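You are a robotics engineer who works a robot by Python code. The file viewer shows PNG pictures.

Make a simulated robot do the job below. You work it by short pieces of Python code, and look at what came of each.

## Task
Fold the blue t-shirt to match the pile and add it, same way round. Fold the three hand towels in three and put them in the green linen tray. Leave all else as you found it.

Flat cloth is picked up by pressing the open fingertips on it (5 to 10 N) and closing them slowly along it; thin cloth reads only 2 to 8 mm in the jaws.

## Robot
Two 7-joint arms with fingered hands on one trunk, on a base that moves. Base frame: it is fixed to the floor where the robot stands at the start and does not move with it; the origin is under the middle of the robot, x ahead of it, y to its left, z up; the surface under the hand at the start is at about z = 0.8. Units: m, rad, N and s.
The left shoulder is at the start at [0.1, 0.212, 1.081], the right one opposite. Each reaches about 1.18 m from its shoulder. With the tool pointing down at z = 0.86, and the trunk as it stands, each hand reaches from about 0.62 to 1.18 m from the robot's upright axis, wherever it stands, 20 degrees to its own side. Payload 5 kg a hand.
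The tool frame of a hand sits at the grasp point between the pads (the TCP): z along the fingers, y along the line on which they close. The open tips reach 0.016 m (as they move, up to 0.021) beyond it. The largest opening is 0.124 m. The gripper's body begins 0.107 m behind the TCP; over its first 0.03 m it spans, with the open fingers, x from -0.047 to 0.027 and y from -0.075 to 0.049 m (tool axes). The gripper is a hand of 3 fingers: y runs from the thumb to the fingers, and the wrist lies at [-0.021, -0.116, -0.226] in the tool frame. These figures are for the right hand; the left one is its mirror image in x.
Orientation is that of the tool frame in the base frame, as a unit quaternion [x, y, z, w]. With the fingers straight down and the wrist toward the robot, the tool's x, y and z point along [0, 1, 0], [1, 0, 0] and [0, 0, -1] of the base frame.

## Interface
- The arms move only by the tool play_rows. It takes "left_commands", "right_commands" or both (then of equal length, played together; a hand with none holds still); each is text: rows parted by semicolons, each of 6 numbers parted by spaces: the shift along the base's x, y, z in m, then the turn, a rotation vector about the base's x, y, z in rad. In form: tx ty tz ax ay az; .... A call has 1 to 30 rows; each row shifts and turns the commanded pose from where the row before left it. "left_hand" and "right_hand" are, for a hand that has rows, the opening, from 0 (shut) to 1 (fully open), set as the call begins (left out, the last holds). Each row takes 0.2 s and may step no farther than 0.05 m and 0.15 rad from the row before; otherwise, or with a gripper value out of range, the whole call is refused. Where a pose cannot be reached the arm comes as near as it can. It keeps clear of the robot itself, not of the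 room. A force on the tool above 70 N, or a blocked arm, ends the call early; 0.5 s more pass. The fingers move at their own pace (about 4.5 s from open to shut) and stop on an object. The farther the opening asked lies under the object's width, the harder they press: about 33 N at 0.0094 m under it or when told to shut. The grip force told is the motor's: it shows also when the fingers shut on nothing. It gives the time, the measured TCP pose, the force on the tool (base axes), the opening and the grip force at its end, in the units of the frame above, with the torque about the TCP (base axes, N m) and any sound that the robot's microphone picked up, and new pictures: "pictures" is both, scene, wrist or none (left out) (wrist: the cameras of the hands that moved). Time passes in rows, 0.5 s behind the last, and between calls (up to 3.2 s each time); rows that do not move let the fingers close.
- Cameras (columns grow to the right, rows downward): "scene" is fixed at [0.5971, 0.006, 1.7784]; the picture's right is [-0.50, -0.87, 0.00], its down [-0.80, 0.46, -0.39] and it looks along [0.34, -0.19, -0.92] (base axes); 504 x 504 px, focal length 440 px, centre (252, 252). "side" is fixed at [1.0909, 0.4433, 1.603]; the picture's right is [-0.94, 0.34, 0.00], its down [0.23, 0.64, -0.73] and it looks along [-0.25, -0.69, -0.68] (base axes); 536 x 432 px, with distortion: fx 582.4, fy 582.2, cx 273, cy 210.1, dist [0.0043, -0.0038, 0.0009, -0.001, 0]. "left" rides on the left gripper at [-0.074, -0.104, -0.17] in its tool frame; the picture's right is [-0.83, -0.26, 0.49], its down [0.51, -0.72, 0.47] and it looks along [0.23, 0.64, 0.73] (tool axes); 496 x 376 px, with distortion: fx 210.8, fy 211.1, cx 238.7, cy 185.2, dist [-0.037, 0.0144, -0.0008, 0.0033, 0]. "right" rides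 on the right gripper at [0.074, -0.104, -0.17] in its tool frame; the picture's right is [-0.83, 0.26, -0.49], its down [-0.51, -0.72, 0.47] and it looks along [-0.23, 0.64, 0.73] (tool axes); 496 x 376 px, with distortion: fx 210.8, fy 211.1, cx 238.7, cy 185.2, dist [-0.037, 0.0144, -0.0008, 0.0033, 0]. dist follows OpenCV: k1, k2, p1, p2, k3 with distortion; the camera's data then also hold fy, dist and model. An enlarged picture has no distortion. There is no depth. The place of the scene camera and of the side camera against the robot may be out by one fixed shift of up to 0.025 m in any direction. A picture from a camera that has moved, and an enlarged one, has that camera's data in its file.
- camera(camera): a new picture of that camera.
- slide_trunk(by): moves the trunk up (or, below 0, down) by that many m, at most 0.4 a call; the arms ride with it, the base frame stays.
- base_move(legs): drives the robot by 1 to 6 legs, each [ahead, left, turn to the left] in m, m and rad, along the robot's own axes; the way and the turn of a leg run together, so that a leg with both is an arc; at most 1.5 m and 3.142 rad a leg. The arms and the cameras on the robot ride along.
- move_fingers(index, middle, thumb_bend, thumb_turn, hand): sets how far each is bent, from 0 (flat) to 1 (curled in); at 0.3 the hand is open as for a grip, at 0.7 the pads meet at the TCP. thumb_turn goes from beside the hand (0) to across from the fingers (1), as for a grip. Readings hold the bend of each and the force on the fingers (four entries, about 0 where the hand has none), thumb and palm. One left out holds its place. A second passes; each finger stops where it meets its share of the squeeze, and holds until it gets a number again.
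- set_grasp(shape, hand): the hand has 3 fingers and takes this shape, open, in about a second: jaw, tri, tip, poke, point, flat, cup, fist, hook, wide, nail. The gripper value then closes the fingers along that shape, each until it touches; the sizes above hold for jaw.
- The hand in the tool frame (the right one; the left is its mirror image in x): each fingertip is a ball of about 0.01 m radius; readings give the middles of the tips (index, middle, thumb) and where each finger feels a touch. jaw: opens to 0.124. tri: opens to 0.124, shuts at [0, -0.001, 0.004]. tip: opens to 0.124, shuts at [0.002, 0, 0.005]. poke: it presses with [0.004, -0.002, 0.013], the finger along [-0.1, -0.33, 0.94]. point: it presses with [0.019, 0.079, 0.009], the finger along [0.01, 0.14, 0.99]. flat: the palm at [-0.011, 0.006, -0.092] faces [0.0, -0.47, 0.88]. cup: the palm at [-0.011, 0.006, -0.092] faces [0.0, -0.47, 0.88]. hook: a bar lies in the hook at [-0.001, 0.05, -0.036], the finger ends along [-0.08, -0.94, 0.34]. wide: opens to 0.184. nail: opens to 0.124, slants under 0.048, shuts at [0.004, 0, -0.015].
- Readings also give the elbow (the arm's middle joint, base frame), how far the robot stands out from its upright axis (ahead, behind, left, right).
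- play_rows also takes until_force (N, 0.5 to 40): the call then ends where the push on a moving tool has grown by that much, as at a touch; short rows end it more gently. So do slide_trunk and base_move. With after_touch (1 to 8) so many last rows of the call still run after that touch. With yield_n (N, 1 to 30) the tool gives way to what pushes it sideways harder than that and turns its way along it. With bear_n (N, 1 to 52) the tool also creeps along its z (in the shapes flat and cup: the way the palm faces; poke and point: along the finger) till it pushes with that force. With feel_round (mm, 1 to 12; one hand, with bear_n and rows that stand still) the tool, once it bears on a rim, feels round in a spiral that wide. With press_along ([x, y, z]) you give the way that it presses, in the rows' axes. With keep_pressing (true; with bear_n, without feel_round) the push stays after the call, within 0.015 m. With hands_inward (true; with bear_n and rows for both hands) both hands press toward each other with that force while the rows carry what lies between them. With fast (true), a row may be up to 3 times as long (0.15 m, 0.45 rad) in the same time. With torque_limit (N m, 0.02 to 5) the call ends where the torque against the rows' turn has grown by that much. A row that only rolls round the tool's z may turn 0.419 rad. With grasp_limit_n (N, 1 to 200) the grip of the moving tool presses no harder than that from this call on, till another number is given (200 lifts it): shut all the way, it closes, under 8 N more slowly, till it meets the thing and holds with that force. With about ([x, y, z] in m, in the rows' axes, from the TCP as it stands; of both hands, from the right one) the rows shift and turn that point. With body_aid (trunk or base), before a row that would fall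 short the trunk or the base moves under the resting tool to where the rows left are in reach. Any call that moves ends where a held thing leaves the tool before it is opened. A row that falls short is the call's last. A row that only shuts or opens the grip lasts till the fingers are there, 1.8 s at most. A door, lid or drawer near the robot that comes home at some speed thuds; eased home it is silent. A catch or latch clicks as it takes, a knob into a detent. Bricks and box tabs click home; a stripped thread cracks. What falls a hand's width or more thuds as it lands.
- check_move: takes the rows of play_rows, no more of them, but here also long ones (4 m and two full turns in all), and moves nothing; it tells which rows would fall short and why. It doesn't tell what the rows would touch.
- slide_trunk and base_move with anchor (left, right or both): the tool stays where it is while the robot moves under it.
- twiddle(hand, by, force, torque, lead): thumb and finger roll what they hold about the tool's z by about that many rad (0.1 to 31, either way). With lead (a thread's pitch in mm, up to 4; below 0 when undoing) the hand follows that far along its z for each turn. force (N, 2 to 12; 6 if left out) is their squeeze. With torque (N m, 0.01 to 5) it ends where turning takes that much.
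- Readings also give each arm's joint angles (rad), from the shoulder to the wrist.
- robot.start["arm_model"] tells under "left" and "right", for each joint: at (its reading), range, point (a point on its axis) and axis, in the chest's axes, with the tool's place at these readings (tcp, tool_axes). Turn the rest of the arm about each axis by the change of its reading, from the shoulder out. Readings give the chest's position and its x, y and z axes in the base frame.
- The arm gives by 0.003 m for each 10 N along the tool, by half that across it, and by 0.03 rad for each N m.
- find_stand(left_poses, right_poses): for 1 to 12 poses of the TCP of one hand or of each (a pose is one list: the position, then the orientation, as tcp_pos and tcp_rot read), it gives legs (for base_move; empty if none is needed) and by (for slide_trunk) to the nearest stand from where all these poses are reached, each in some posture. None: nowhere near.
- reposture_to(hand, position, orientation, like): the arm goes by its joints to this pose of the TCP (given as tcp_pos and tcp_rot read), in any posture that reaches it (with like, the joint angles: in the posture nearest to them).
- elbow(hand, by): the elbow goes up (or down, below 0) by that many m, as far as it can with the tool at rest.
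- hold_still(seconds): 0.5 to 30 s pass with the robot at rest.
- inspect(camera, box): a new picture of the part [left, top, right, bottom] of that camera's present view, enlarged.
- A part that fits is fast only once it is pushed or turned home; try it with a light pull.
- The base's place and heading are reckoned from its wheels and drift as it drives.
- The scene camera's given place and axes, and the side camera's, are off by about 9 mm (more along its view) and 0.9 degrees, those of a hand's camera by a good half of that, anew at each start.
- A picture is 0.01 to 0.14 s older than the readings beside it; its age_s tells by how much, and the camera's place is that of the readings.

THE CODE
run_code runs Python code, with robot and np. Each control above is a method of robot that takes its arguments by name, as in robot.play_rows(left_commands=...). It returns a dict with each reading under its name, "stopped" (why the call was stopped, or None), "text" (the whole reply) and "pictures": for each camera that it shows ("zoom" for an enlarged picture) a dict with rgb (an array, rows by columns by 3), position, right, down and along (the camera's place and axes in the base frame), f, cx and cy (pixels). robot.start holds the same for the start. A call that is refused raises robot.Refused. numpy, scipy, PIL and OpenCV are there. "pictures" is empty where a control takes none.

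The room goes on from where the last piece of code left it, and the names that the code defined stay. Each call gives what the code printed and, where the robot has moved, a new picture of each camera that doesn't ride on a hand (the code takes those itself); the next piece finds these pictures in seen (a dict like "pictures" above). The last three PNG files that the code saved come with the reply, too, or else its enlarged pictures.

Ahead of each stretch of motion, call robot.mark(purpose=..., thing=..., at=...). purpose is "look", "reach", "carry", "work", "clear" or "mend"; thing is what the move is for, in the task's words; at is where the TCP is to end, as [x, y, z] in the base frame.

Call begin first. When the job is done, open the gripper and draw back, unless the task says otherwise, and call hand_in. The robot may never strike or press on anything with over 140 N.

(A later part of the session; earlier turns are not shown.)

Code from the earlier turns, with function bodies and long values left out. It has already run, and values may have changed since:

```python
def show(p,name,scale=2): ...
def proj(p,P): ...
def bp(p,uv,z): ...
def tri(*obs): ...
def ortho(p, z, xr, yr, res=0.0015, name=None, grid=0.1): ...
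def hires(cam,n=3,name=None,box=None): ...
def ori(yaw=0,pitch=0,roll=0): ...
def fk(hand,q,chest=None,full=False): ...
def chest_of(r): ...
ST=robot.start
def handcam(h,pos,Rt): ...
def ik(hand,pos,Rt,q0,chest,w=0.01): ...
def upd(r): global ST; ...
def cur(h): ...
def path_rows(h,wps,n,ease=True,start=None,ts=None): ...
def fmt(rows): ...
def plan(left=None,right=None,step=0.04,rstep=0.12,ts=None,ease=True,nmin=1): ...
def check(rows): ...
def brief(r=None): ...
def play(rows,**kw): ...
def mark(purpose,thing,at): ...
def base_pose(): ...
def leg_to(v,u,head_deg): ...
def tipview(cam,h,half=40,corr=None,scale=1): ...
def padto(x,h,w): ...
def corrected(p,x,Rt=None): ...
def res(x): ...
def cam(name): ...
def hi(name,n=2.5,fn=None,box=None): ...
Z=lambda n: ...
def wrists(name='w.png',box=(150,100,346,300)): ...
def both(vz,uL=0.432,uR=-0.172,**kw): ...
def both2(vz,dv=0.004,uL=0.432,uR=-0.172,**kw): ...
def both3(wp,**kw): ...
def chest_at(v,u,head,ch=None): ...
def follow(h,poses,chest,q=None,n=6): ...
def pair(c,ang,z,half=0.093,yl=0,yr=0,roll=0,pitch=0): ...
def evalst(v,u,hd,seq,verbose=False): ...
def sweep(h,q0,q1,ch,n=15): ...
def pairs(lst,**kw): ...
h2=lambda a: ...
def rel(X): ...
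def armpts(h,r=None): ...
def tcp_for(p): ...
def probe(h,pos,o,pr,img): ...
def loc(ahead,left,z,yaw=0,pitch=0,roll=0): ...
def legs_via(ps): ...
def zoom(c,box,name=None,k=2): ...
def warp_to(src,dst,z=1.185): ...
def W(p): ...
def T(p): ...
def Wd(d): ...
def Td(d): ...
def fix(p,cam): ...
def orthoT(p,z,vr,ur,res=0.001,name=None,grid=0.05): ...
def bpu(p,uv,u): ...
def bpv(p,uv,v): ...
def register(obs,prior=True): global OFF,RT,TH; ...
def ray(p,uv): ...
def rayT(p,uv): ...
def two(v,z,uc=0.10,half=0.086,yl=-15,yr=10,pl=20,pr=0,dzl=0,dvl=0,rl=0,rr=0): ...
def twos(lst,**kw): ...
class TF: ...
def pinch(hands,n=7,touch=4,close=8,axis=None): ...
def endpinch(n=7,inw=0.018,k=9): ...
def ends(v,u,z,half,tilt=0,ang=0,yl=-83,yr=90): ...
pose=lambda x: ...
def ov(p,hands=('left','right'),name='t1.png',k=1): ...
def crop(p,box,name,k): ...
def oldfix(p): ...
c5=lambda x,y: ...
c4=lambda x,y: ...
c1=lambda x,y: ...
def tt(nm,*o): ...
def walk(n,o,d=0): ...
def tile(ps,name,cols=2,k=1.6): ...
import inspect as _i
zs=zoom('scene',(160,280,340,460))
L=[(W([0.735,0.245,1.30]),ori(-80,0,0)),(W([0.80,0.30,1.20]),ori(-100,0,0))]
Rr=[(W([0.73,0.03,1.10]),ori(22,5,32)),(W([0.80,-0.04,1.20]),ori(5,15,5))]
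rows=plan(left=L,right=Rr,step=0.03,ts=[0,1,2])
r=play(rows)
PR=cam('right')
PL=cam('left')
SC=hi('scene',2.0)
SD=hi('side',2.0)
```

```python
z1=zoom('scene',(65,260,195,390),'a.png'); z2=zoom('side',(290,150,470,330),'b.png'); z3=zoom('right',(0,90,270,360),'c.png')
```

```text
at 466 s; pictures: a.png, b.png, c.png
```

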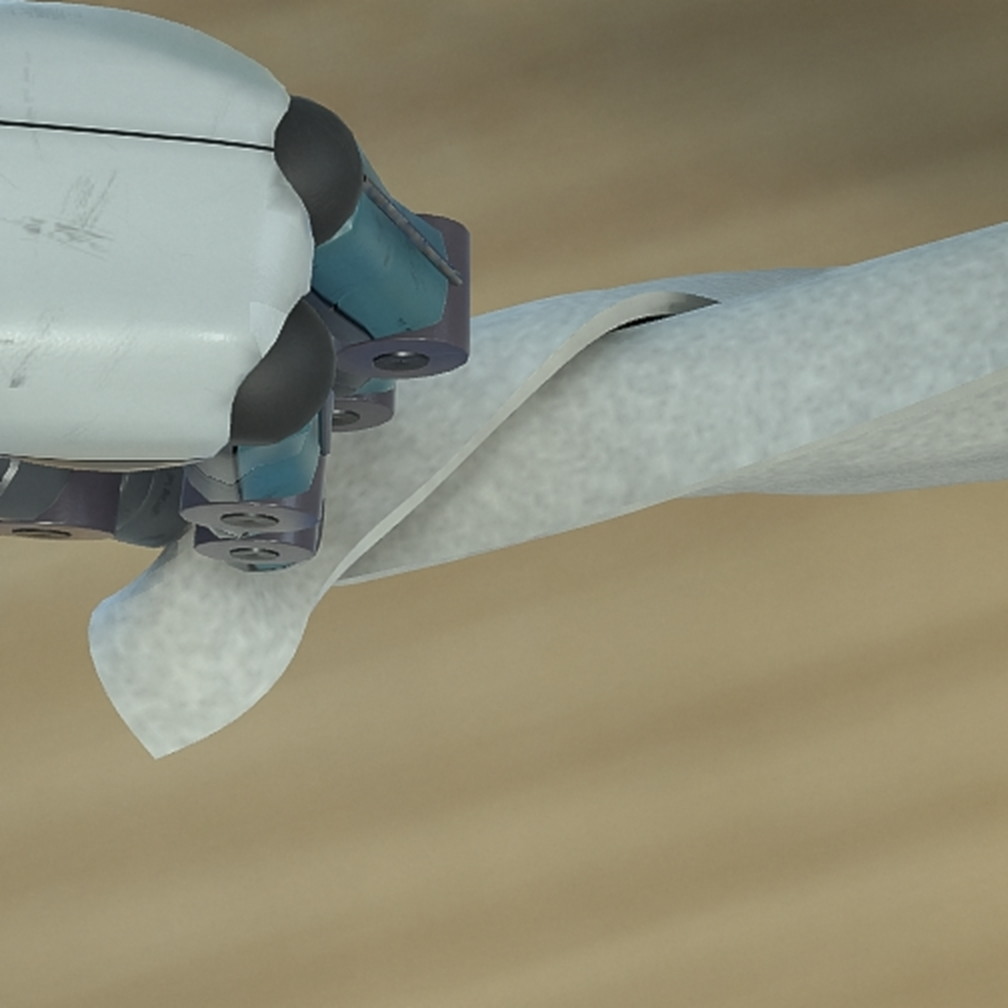

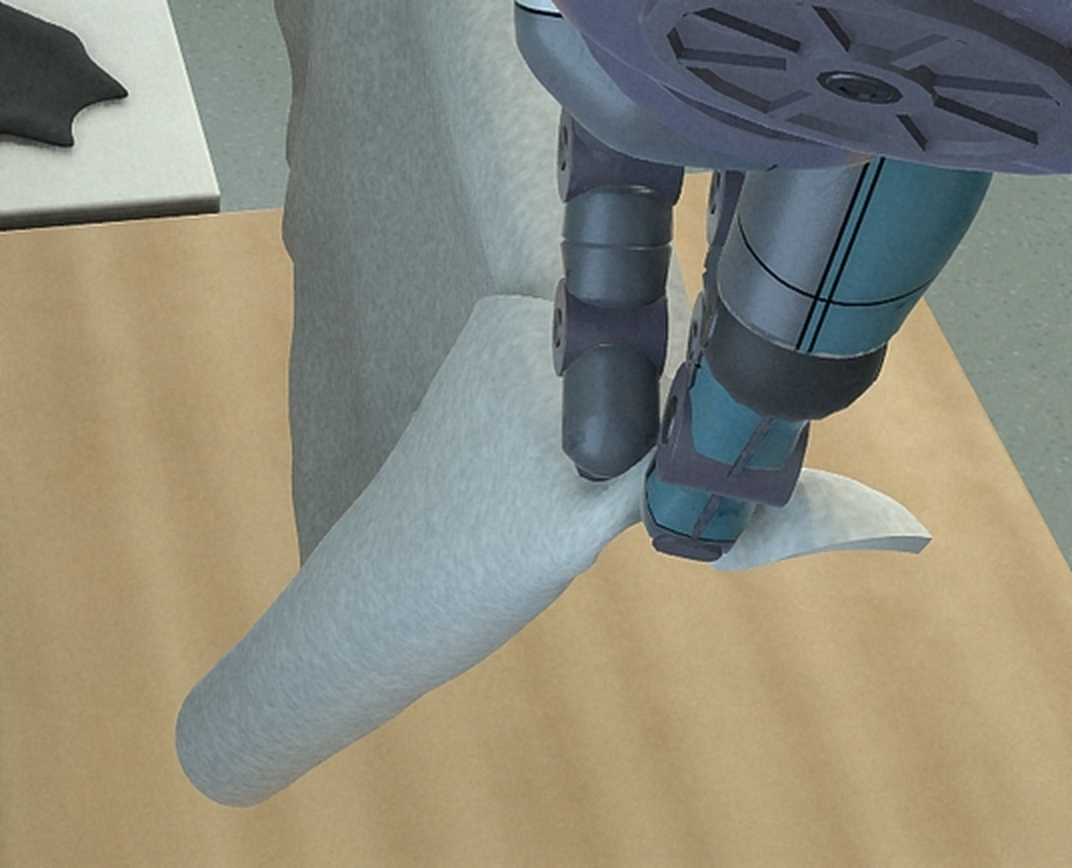

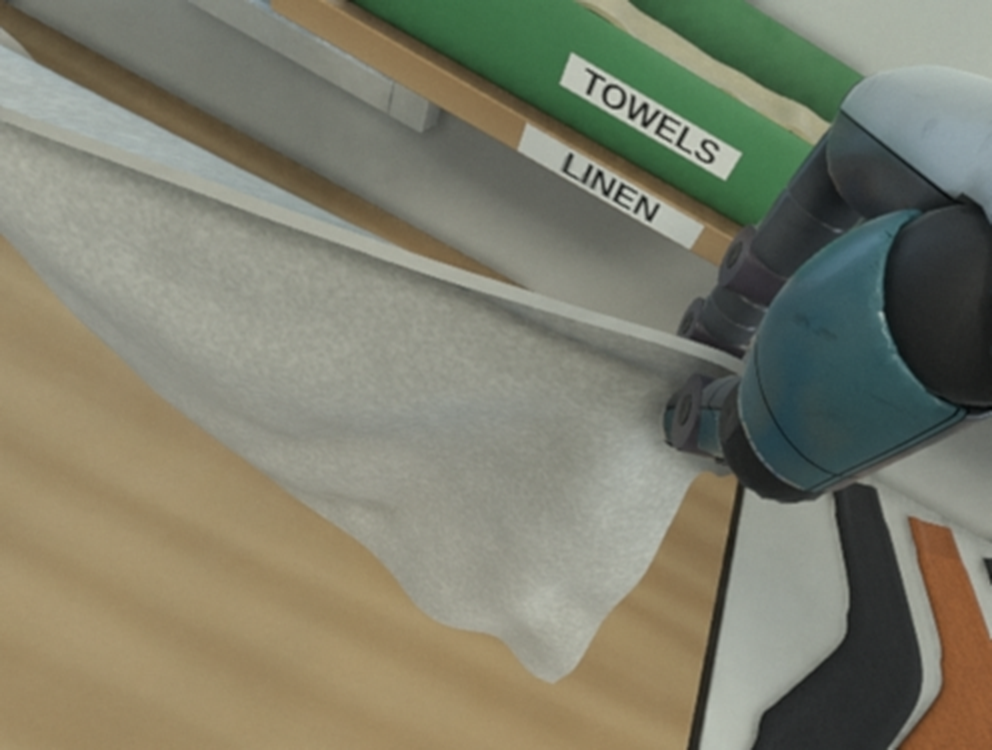

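```python
for yl,pl,rl in[(50,15,-30),(70,0,-40),(90,0,-45),(80,0,-60)]:
    L=[(W([0.72,0.30,1.20]),ori(-15,15,-10)),(W([0.62,0.305,1.18]),ori(yl,pl,rl))]
    Rr=[(W([0.72,-0.04,1.20]),ori(5,15,5)),(W([0.62,-0.045,1.18]),ori(5,15,5))]
    rows=plan(left=L,right=Rr,step=0.035,rstep=0.14,ts=[0,1,2])
    print(yl,pl,rl,len(rows['left']),check(rows))
    L+= [(W([0.75,0.305,0.98]),ori(yl,pl,rl)),(W([0.90,0.305,0.85]),ori(yl,pl,rl*0.7))]
    Rr+=[(W([0.75,-0.045,0.98]),ori(5,5,5)),(W([0.90,-0.045,0.85]),ori(5,-10,5))]
    rows=plan(left=L,right=Rr,step=0.035,rstep=0.14,ts=[0,1,2,2.6,3.2])
    print('   lay',len(rows['left']),check(rows))
print(ST['left_joints'] if 'left_joints' in ST else [k for k in ST])
print([(j['range']) for j in robot.start['arm_model']['left']['joints']] if 'joints' in robot.start['arm_model']['left'] else robot.start['arm_model']['left'])
```

```text
50 15 -30 25 every row is in reach
left fingertips at the last pose, as now bent (base frame): [[0.752, 0.117, 1.182], [0.739, 0.134, 1.171], [0.734, 0.112, 1.174]]
right fingertips at the last pose, as now bent (base frame): [[0.652, -0.205, 1.176], [0.642, -0.23, 1.175], [0.635, -0.21, 1.172]]
   lay 50 every row is in reach
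left fingertips at the last pose, as now bent (base frame): [[1.022, 0.041, 0.85], [1.008, 0.059, 0.842], [1.003, 0.037, 0.844]]
right fingertips at the last pose, as now bent (base frame): [[0.919, -0.281, 0.845], [0.91, -0.306, 0.845], [0.902, -0.286, 0.848]]
70 0 -40 25 every row is in reach
left fingertips at the last pose, as now bent (base frame): [[0.753, 0.12, 1.183], [0.737, 0.13, 1.168], [0.736, 0.11, 1.178]]
right fingertips at the last pose, as now bent (base frame): [[0.652, -0.205, 1.176], [0.642, -0.23, 1.175], [0.635, -0.21, 1.172]]
   lay 50 every row is in reach
left fingertips at the last pose, as now bent (base frame): [[1.023, 0.043, 0.851], [1.005, 0.055, 0.84], [1.005, 0.034, 0.847]]
right fingertips at the last pose, as now bent (base frame): [[0.919, -0.281, 0.845], [0.91, -0.306, 0.845], [0.902, -0.286, 0.848]]
90 0 -45 28 every row is in reach
left fingertips at the last pose, as now bent (base frame): [[0.753, 0.124, 1.184], [0.736, 0.128, 1.168], [0.741, 0.109, 1.178]]
right fingertips at the last pose, as now bent (base frame): [[0.652, -0.205, 1.176], [0.642, -0.23, 1.175], [0.635, -0.21, 1.172]]
   lay 50 left hand would fall short: row 16 (row 16: joint 6, 7 at its end (1 is at the shoulder); short by 0.004 m and 0.052 rad; another posture of the arm reaches the last pose; with body_aid the robot looks for a place from which the rows are in reach)
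left fingertips at the last pose, as now bent (base frame): [[1.023, 0.047, 0.851], [1.003, 0.052, 0.84], [1.01, 0.032, 0.847]]
right fingertips at the last pose, as now bent (base frame): [[0.919, -0.281, 0.845], [0.91, -0.306, 0.845], [0.902, -0.286, 0.848]]
80 0 -60 27 every row is in reach
left fingertips at the last pose, as now bent (base frame): [[0.752, 0.122, 1.187], [0.74, 0.127, 1.166], [0.739, 0.109, 1.179]]
right fingertips at the last pose, as now bent (base frame): [[0.652, -0.205, 1.176], [0.642, -0.23, 1.175], [0.635, -0.21, 1.172]]
   lay 50 every row is in reach
left fingertips at the last pose, as now bent (base frame): [[1.023, 0.045, 0.853], [1.006, 0.053, 0.838], [1.008, 0.032, 0.848]]
right fingertips at the last pose, as now bent (base frame): [[0.919, -0.281, 0.845], [0.91, -0.306, 0.845], [0.902, -0.286, 0.848]]
['stopped', 'text', 'time_s', 'left_tcp_pos', 'left_tcp_rot', 'left_ft_force', 'left_torque', 'left_grip_width', 'left_grasp_force', 'left_shape', 'left_bend', 'left_finger forces', 'left_fingertips', 'left_joint angles', 'left_elbow', 'right_tcp_pos', 'right_tcp_rot', 'right_ft_force', 'right_torque', 'right_grip_width', 'right_grasp_force', 'right_shape', 'right_bend', 'right_finger forces', 'right_fingertips', 'right_joint angles', 'right_elbow', "left joints allow a turn about the tool's z of", "right joints allow a turn about the tool's z of", 'trunk travel left (down, up)', 'robot x, y, heading', 'stands out', 'chest position', 'chest axes', 'pictures']
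{'at': [1.77919, 1.00182, -0.78383, 2.19946, 1.06273, -1.701, 0.94265], 'range': [[-1.15192, 2.96706], [-0.40143, 2.56563], [-2.56563, 2.56563], [0.03491, 2.51327], [-2.86234, 2.86234], [-2.00713, 2.00713], [-3.00197, 3.00197]], 'point': [[0.02, 0.1279, 0.0], [0.02, 0.2117, 0.0], [0.0957, 0.3326, 0.016], [0.2878, 0.6011, 0.0826], [0.3183, 0.504, 0.1871], [0.3309, 0.2629, 0.3656], [0.3835, 0.2626, 0.3494]], 'axis': [[0.0, -1.0, 0.0], [-0.2069, 0.0, 0.9784], [-0.5272, -0.8424, -0.1115], [0.7297, -0.3816, -0.5673], [-0.0421, 0.8031, -0.5944], [-0.2412, -0.5855, -0.774], [-0.9559, 0.0056, 0.2937]], 'slides': [False, False, False, False, False, False, False], 'tcp': [0.5569, 0.2402, 0.2508], 'tool_axes': [[0.0061, 1.0, 0.0009], [0.8098, -0.0055, 0.5866], [0.5866, -0.0028, -0.8099]]}
at 466 s; pictures: scene, side
```

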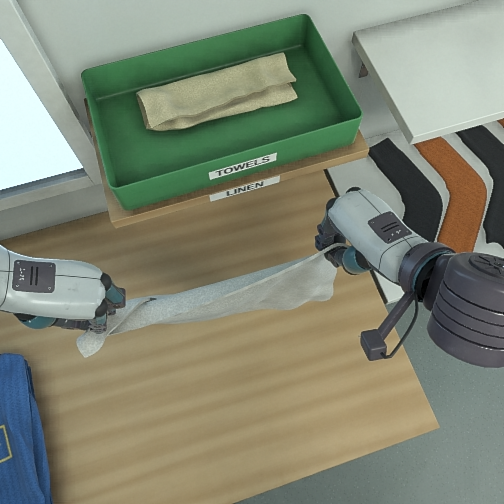

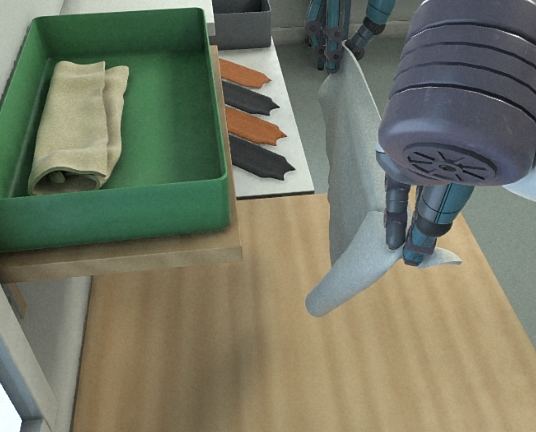

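```python
L=[(W([0.72,0.29,1.20]),ori(-15,12,-10)),(W([0.62,0.305,1.17]),ori(75,0,-45))]
Rr=[(W([0.72,-0.035,1.20]),ori(5,12,5)),(W([0.62,-0.045,1.17]),ori(3,10,3))]
rows=plan(left=L,right=Rr,step=0.035,rstep=0.145,ts=[0,1,2.05])
print(len(rows['left']),check(rows)[:100])
mark('work','white hand towel',W([0.62,0.305,1.17]))
r=play(rows); brief()
PR=cam('right'); PL=cam('left'); tile([PL,PR],'c.png')
SC=hi('scene',2.0); SD=hi('side',2.0); show(SC,'a.png',1); show(SD,'b.png',1)
```

```text
24 every row is in reach
left fingertips at the last pose, as now bent (base frame): [[0.753, 0.121, 1.
t 471.7 stopped: None
  left T [0.6203 0.305  1.1703] yaw,roll,-pitch [ 74.7 -45.1  -0.7] F [-1.0, 0.0, 0.0] w 0.0 g 32.9 elbowT [0.3  0.65 1.19]
  right T [ 0.6191 -0.045   1.1694] yaw,roll,-pitch [  3.5   3.  -10.1] F [0.1, 0.1, 0.0] w 0.0 g 33.3 elbowT [ 0.27 -0.48  1.45]
at 474 s; pictures: scene, side, c.png, a.png, b.png
```

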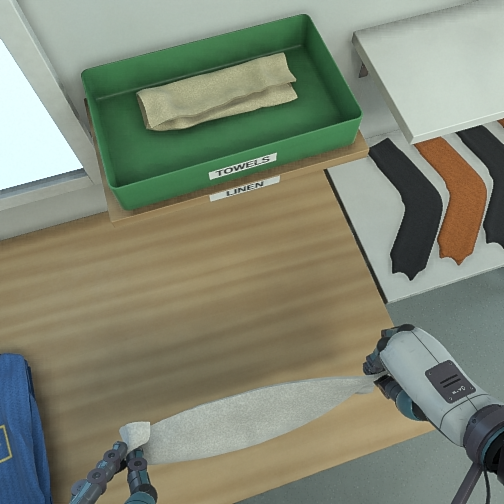

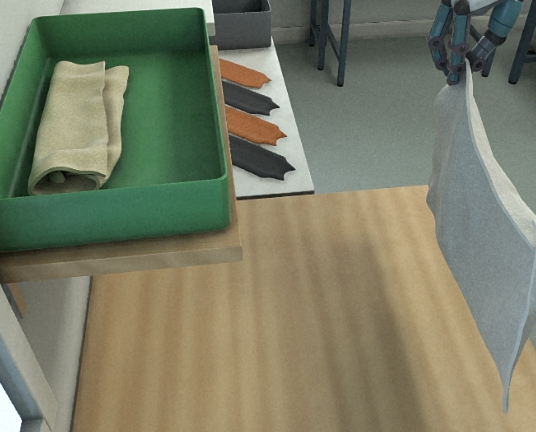

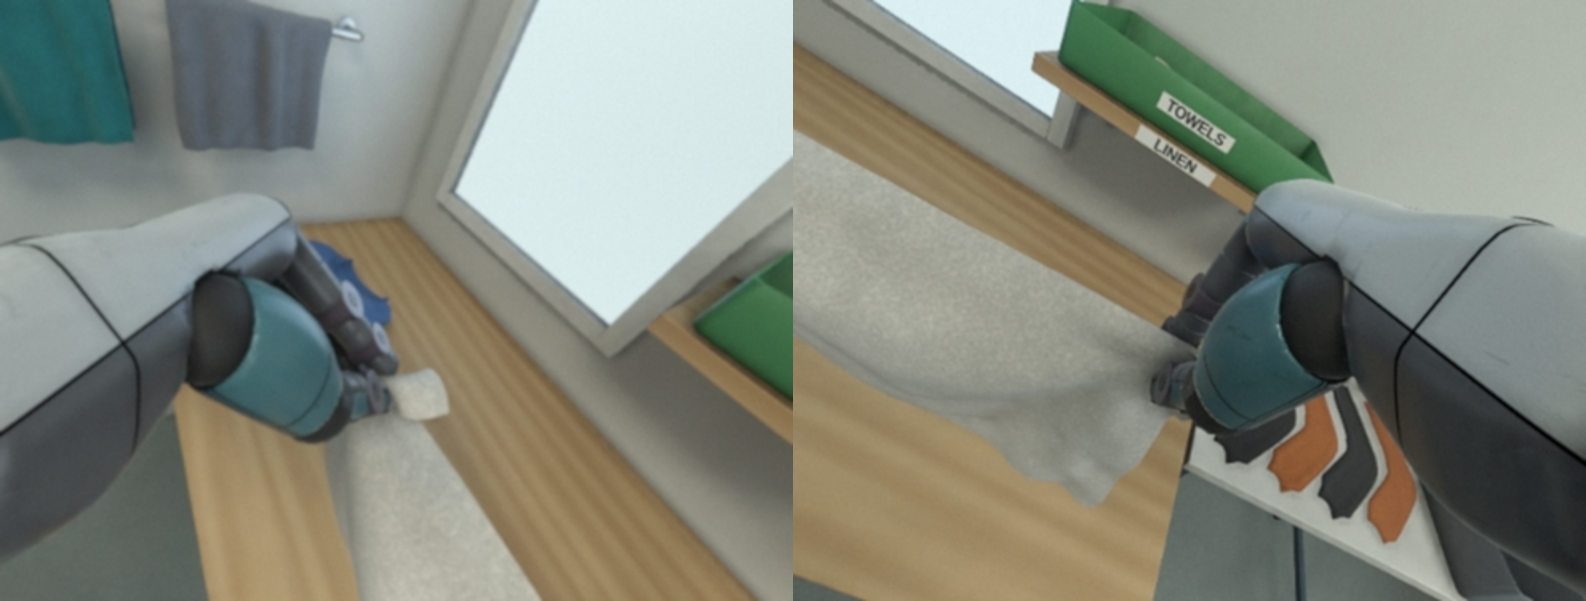

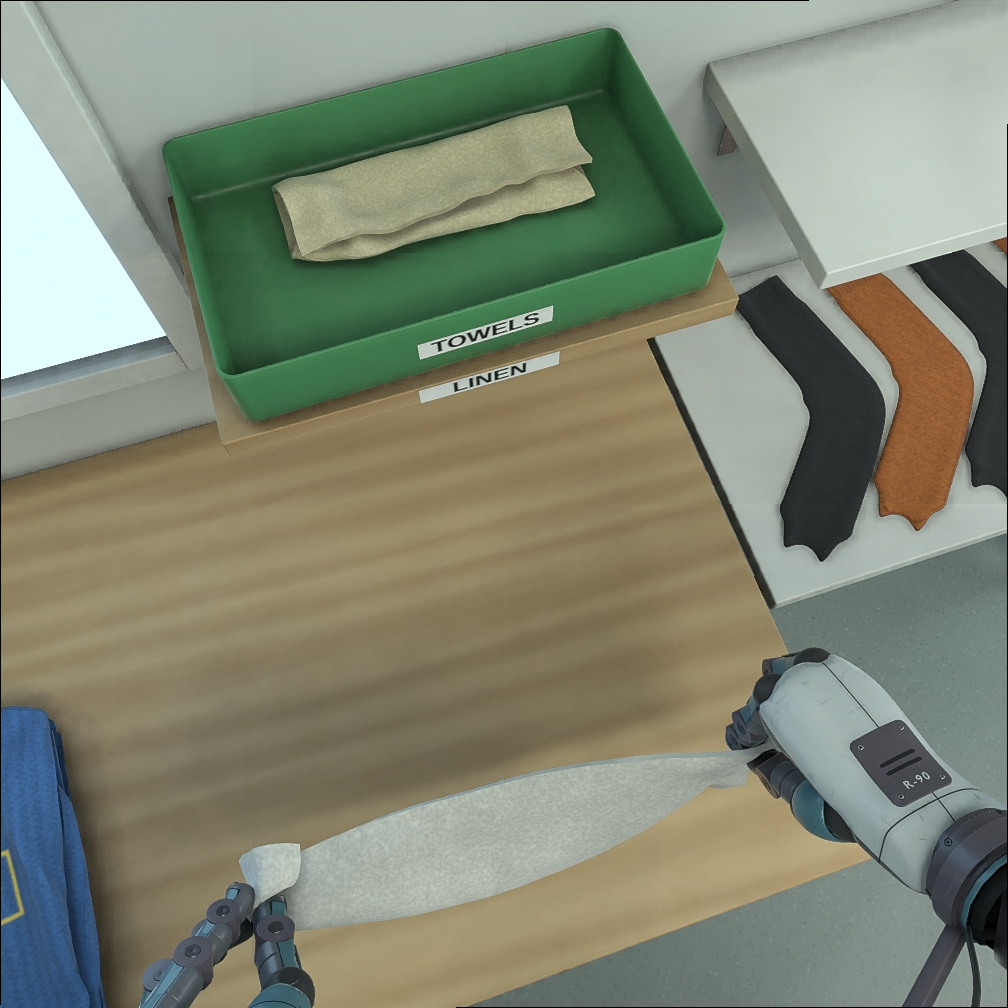

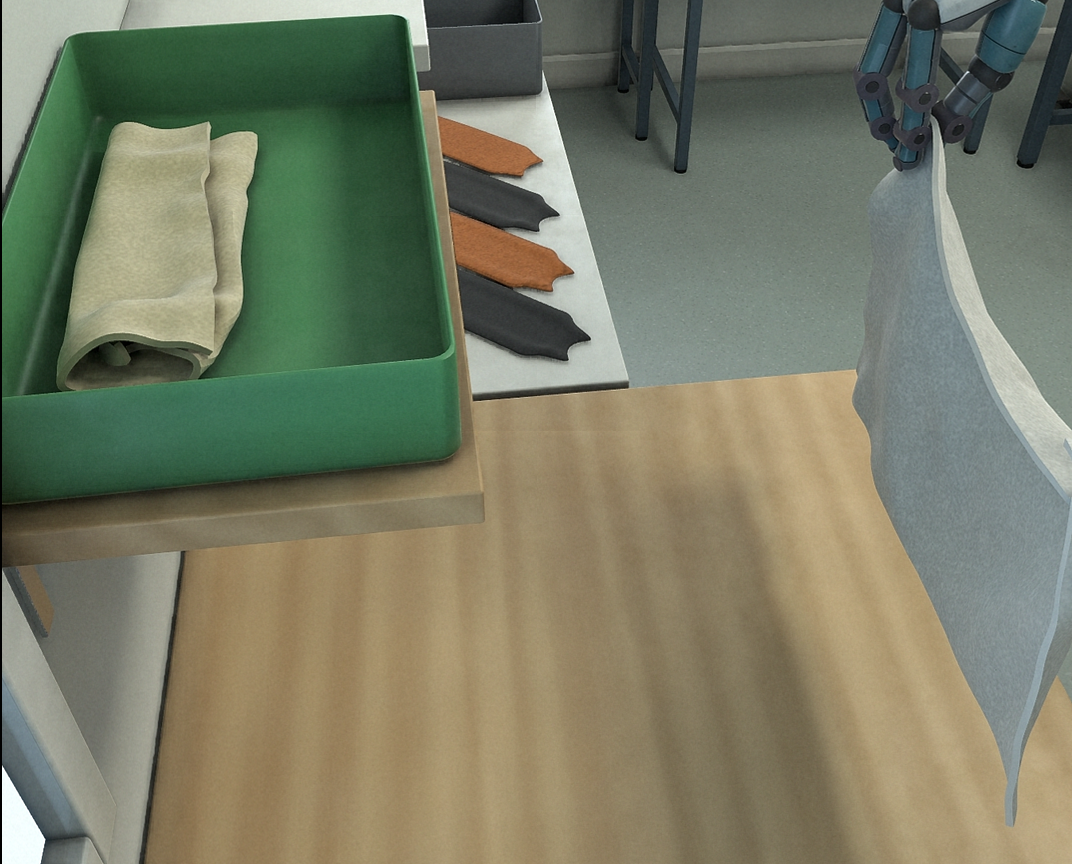

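```python
zR=zoom('left',(70,0,250,136),'a.png'); zR2=zoom('left',(0,0,140,106),'b.png')
PLr=PL
for nm,uv in[('A',(1010,825)),('C',(853,403))]:
    for v in(0.58,0.60,0.62):
        o_,d_=rayT(SD,uv) if len(_i.signature(rayT).parameters)==2 else None
        t=(v-o_[0])/d_[0]; print(nm,v,(o_+t*d_).round(3))
tt('C',(SC,(745,783)),(PR,((1097-794)/1.6,508/1.6)))
```

```text
A 0.58 [0.58  0.283 0.796]
A 0.6 [0.6   0.302 0.836]
A 0.62 [0.62  0.321 0.876]
C 0.58 [ 0.58  -0.102  0.867]
C 0.6 [ 0.6   -0.064  0.903]
C 0.62 [ 0.62  -0.026  0.939]
C [ 0.5909 -0.0771  0.9694] [0.0015, 0.0015]
at 474 s; pictures: a.png, b.png
```

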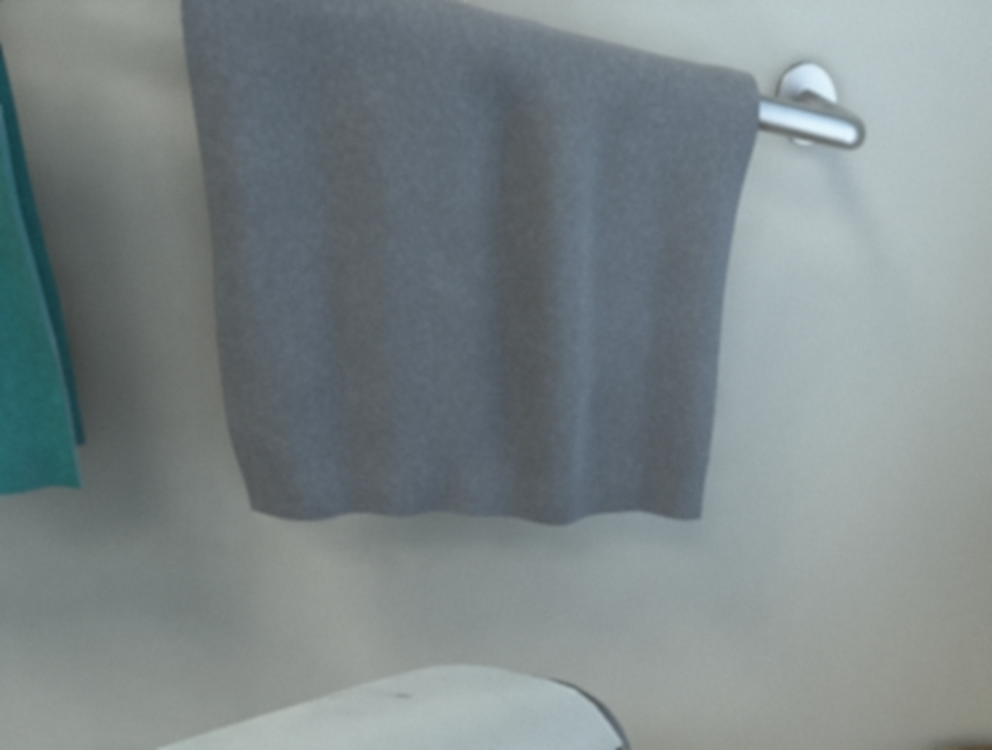

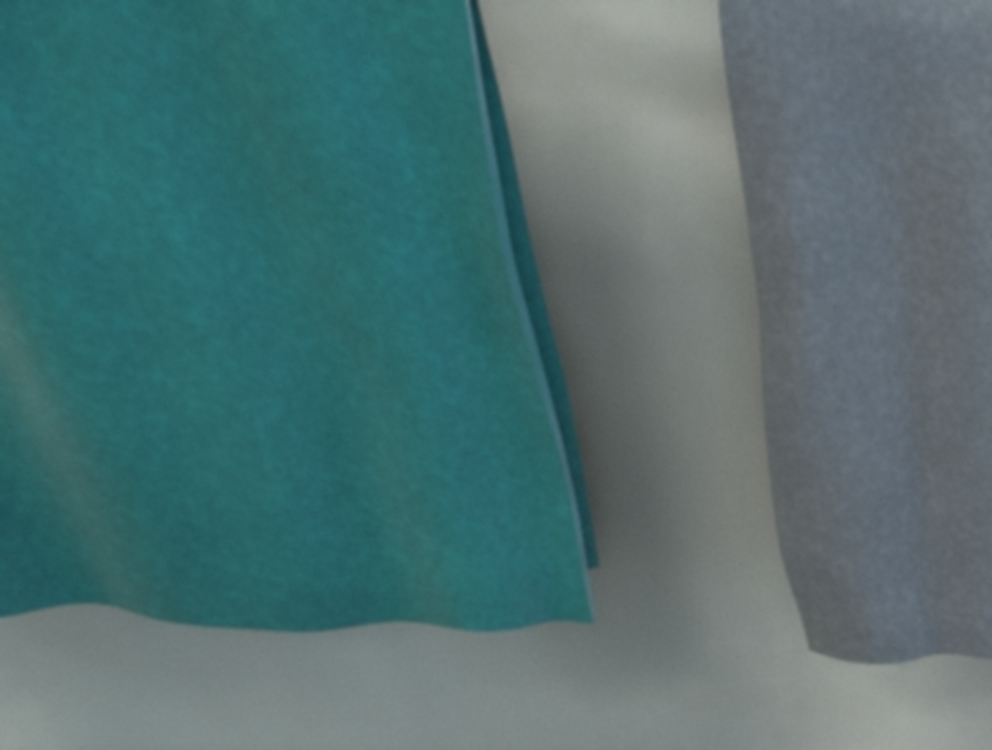

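```python
def wp(v,z,rl,pr,half=0.182,uc=0.13): return (W([v,uc+half,z]),ori(75,0,rl)),(W([v,uc-half,z]),ori(3,pr,3))
lst=[wp(0.56,1.135,-45,10,0.179),wp(0.535,1.09,-45,10),wp(0.565,1.05,-45,8),wp(0.665,0.975,-42,0),wp(0.775,0.895,-38,-8),wp(0.845,0.845,-32,-15)]
rows=twos(lst,step=0.028)
print(len(rows['left']),check(rows))
```

```text
23 every row is in reach
left fingertips at the last pose, as now bent (base frame): [[0.971, 0.066, 0.845], [0.956, 0.079, 0.832], [0.954, 0.057, 0.84]]
right fingertips at the last pose, as now bent (base frame): [[0.865, -0.273, 0.84], [0.855, -0.298, 0.841], [0.849, -0.278, 0.844]]
at 474 s; pictures: scene, side
```

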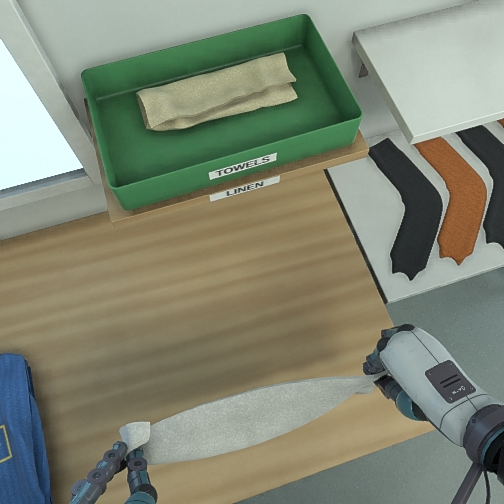

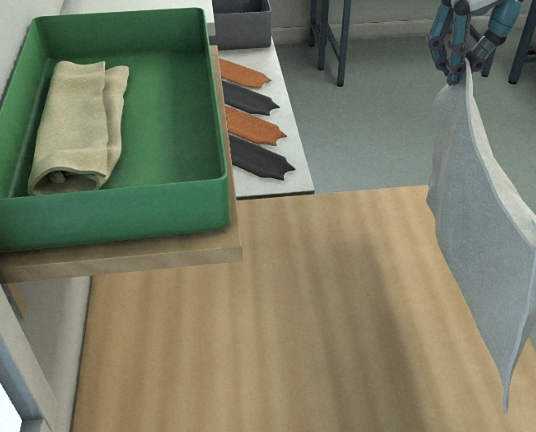

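```python
mark('work','white hand towel',W([0.845,-0.052,0.845]))
r=play(rows); brief()
PR=cam('right'); PL=cam('left'); tile([PL,PR],'c.png')
SC=hi('scene',2.0); SD=hi('side',2.0); show(SC,'a.png',1); show(SD,'b.png',1)
```

```text
t 479.1 stopped: None
  left T [0.8457 0.3111 0.8447] yaw,roll,-pitch [ 75.2 -32.    0.4] F [-1.9, -1.3, 0.5] w 0.0 g 33.6 elbowT [0.37 0.53 1.12]
  right T [ 0.845  -0.0517  0.8449] yaw,roll,-pitch [ 2.6  2.7 15.2] F [0.2, 1.5, -0.3] w 0.0 g 32.8 elbowT [ 0.44 -0.28  1.26]
at 479 s; pictures: scene, side, c.png, a.png, b.png
```

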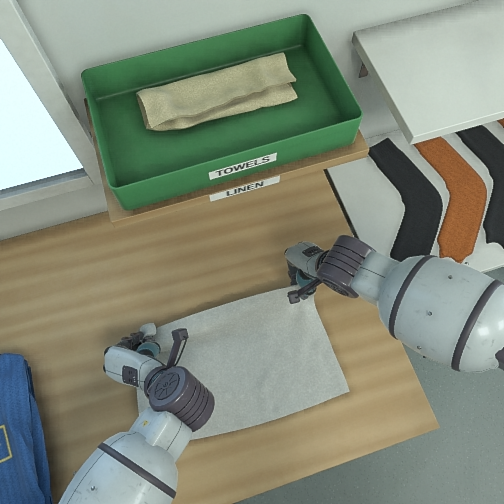

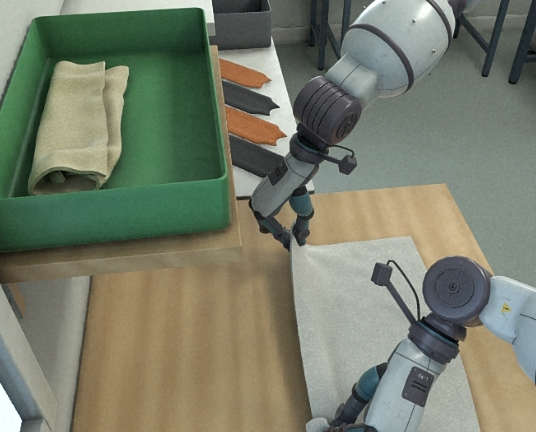

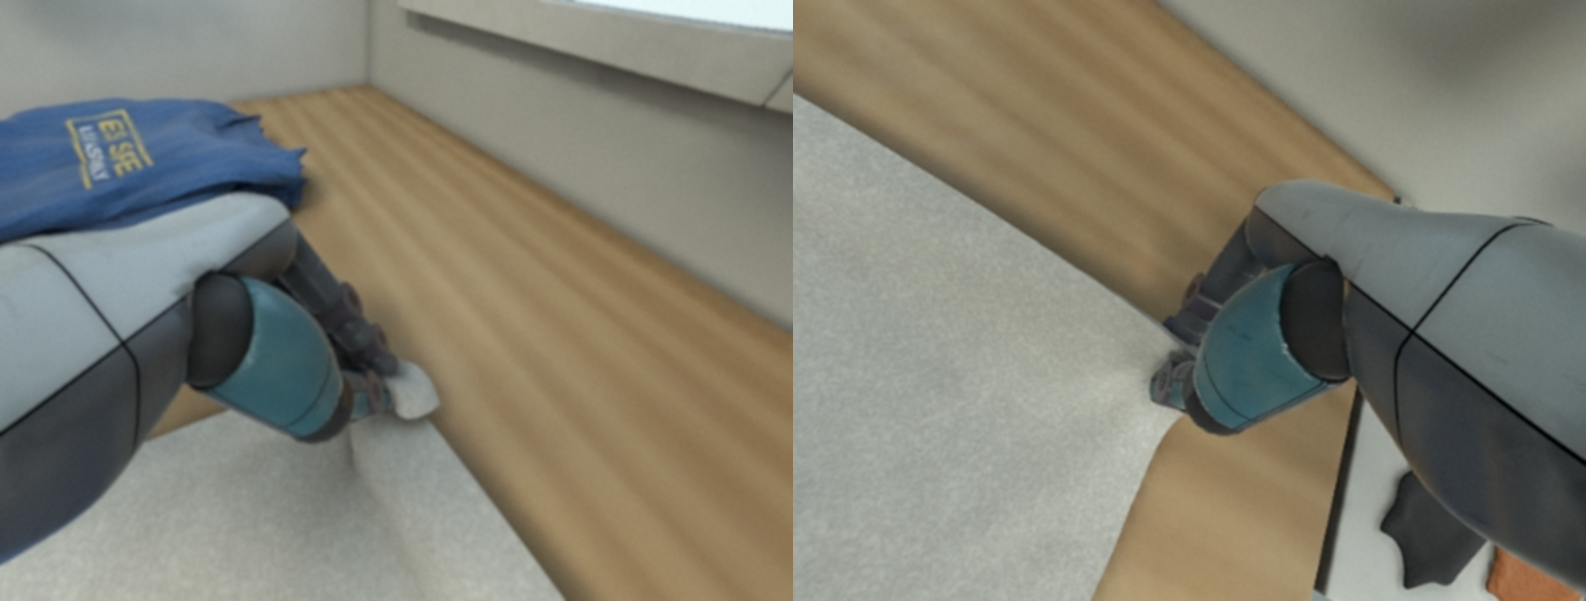

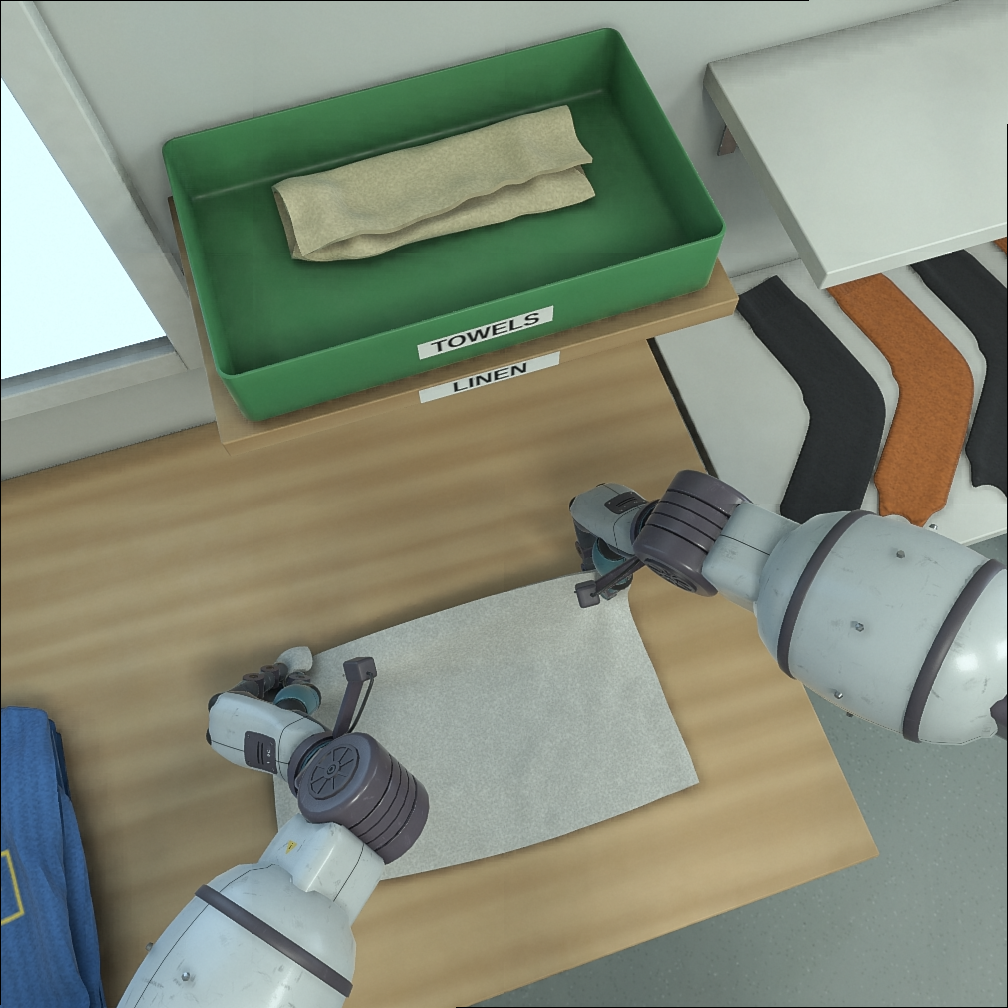

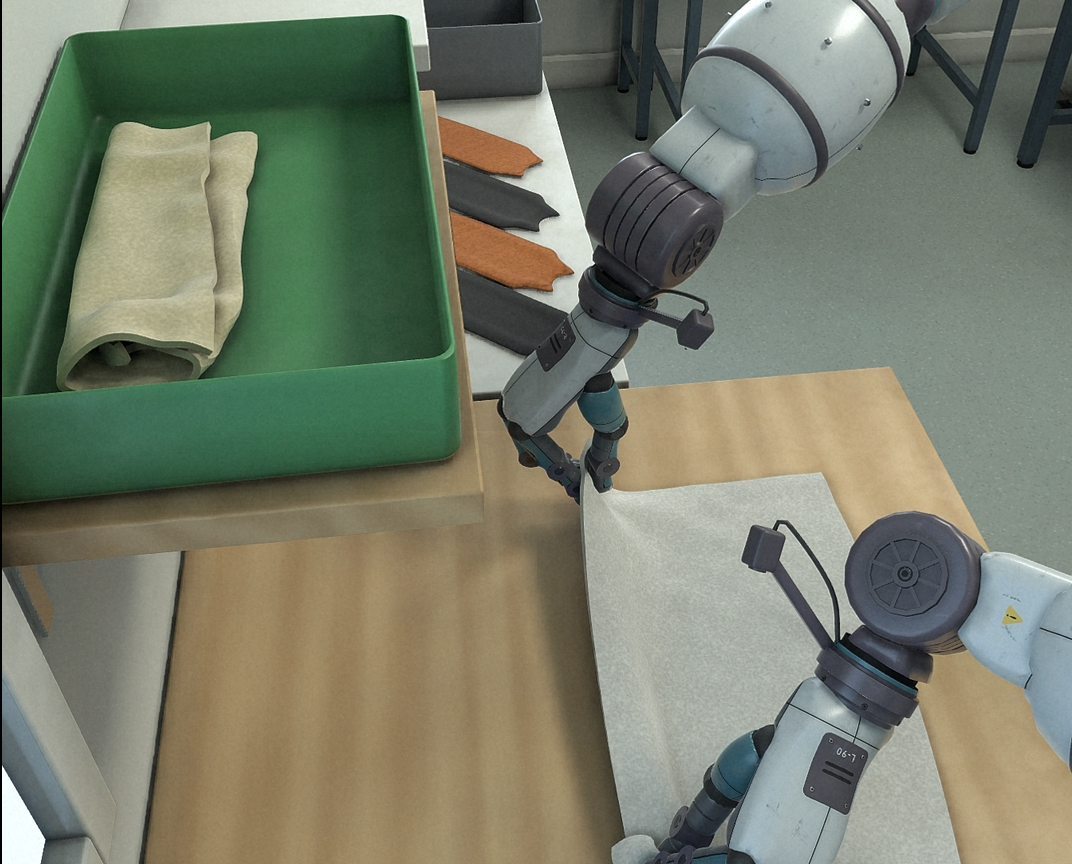

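```python
mark('clear','white hand towel',W([0.87,0.32,0.94]))
rows=plan(left=[(W([0.852,0.314,0.828]),ori(75,0,-28))],right=[(W([0.853,-0.054,0.832]),ori(3,-18,3))],nmin=2)
r=play(rows)
r=play({'left':Z(3),'right':Z(3)},left_hand=0.42,right_hand=0.42)
L=[(W([0.858,0.318,0.87]),ori(72,0,-25)),(W([0.86,0.36,0.95]),ori(0,0,-10))]
Rr=[(W([0.875,-0.058,0.865]),ori(3,-14,3)),(W([0.80,-0.03,0.95]),ori(30,0,3))]
rows=plan(left=L,right=Rr,step=0.035,rstep=0.145,ts=[0,1,4.5])
print(len(rows['left']),check(rows)[:100])
r=play(rows); brief()
PR=cam('right'); PL=cam('left'); tile([PL,PR],'c.png')
SC=hi('scene',2.0); SD=hi('side',2.0); orthoT(SC,0.804,(0.48,1.0),(-0.25,0.55),0.0008,'a.png'); show(SD,'b.png',1)
```

```text
14 every row is in reach
left fingertips at the last pose, as now bent (base frame): [[1.02, 0.092, 0.9
t 485.1 stopped: None
  left T [0.8609 0.3602 0.9498] yaw,roll,-pitch [  0.1 -10.1  -0.1] F [-0.4, 0.3, 0.1] w 0.0532 g 0.1 elbowT [0.35 0.6  1.22]
  right T [ 0.8003 -0.0298  0.9507] yaw,roll,-pitch [29.7  3.3 -0.2] F [0.0, -0.1, 0.3] w 0.0532 g 0.1 elbowT [ 0.39 -0.38  1.31]
at 485 s; pictures: scene, side, c.png, a.png, b.png
```

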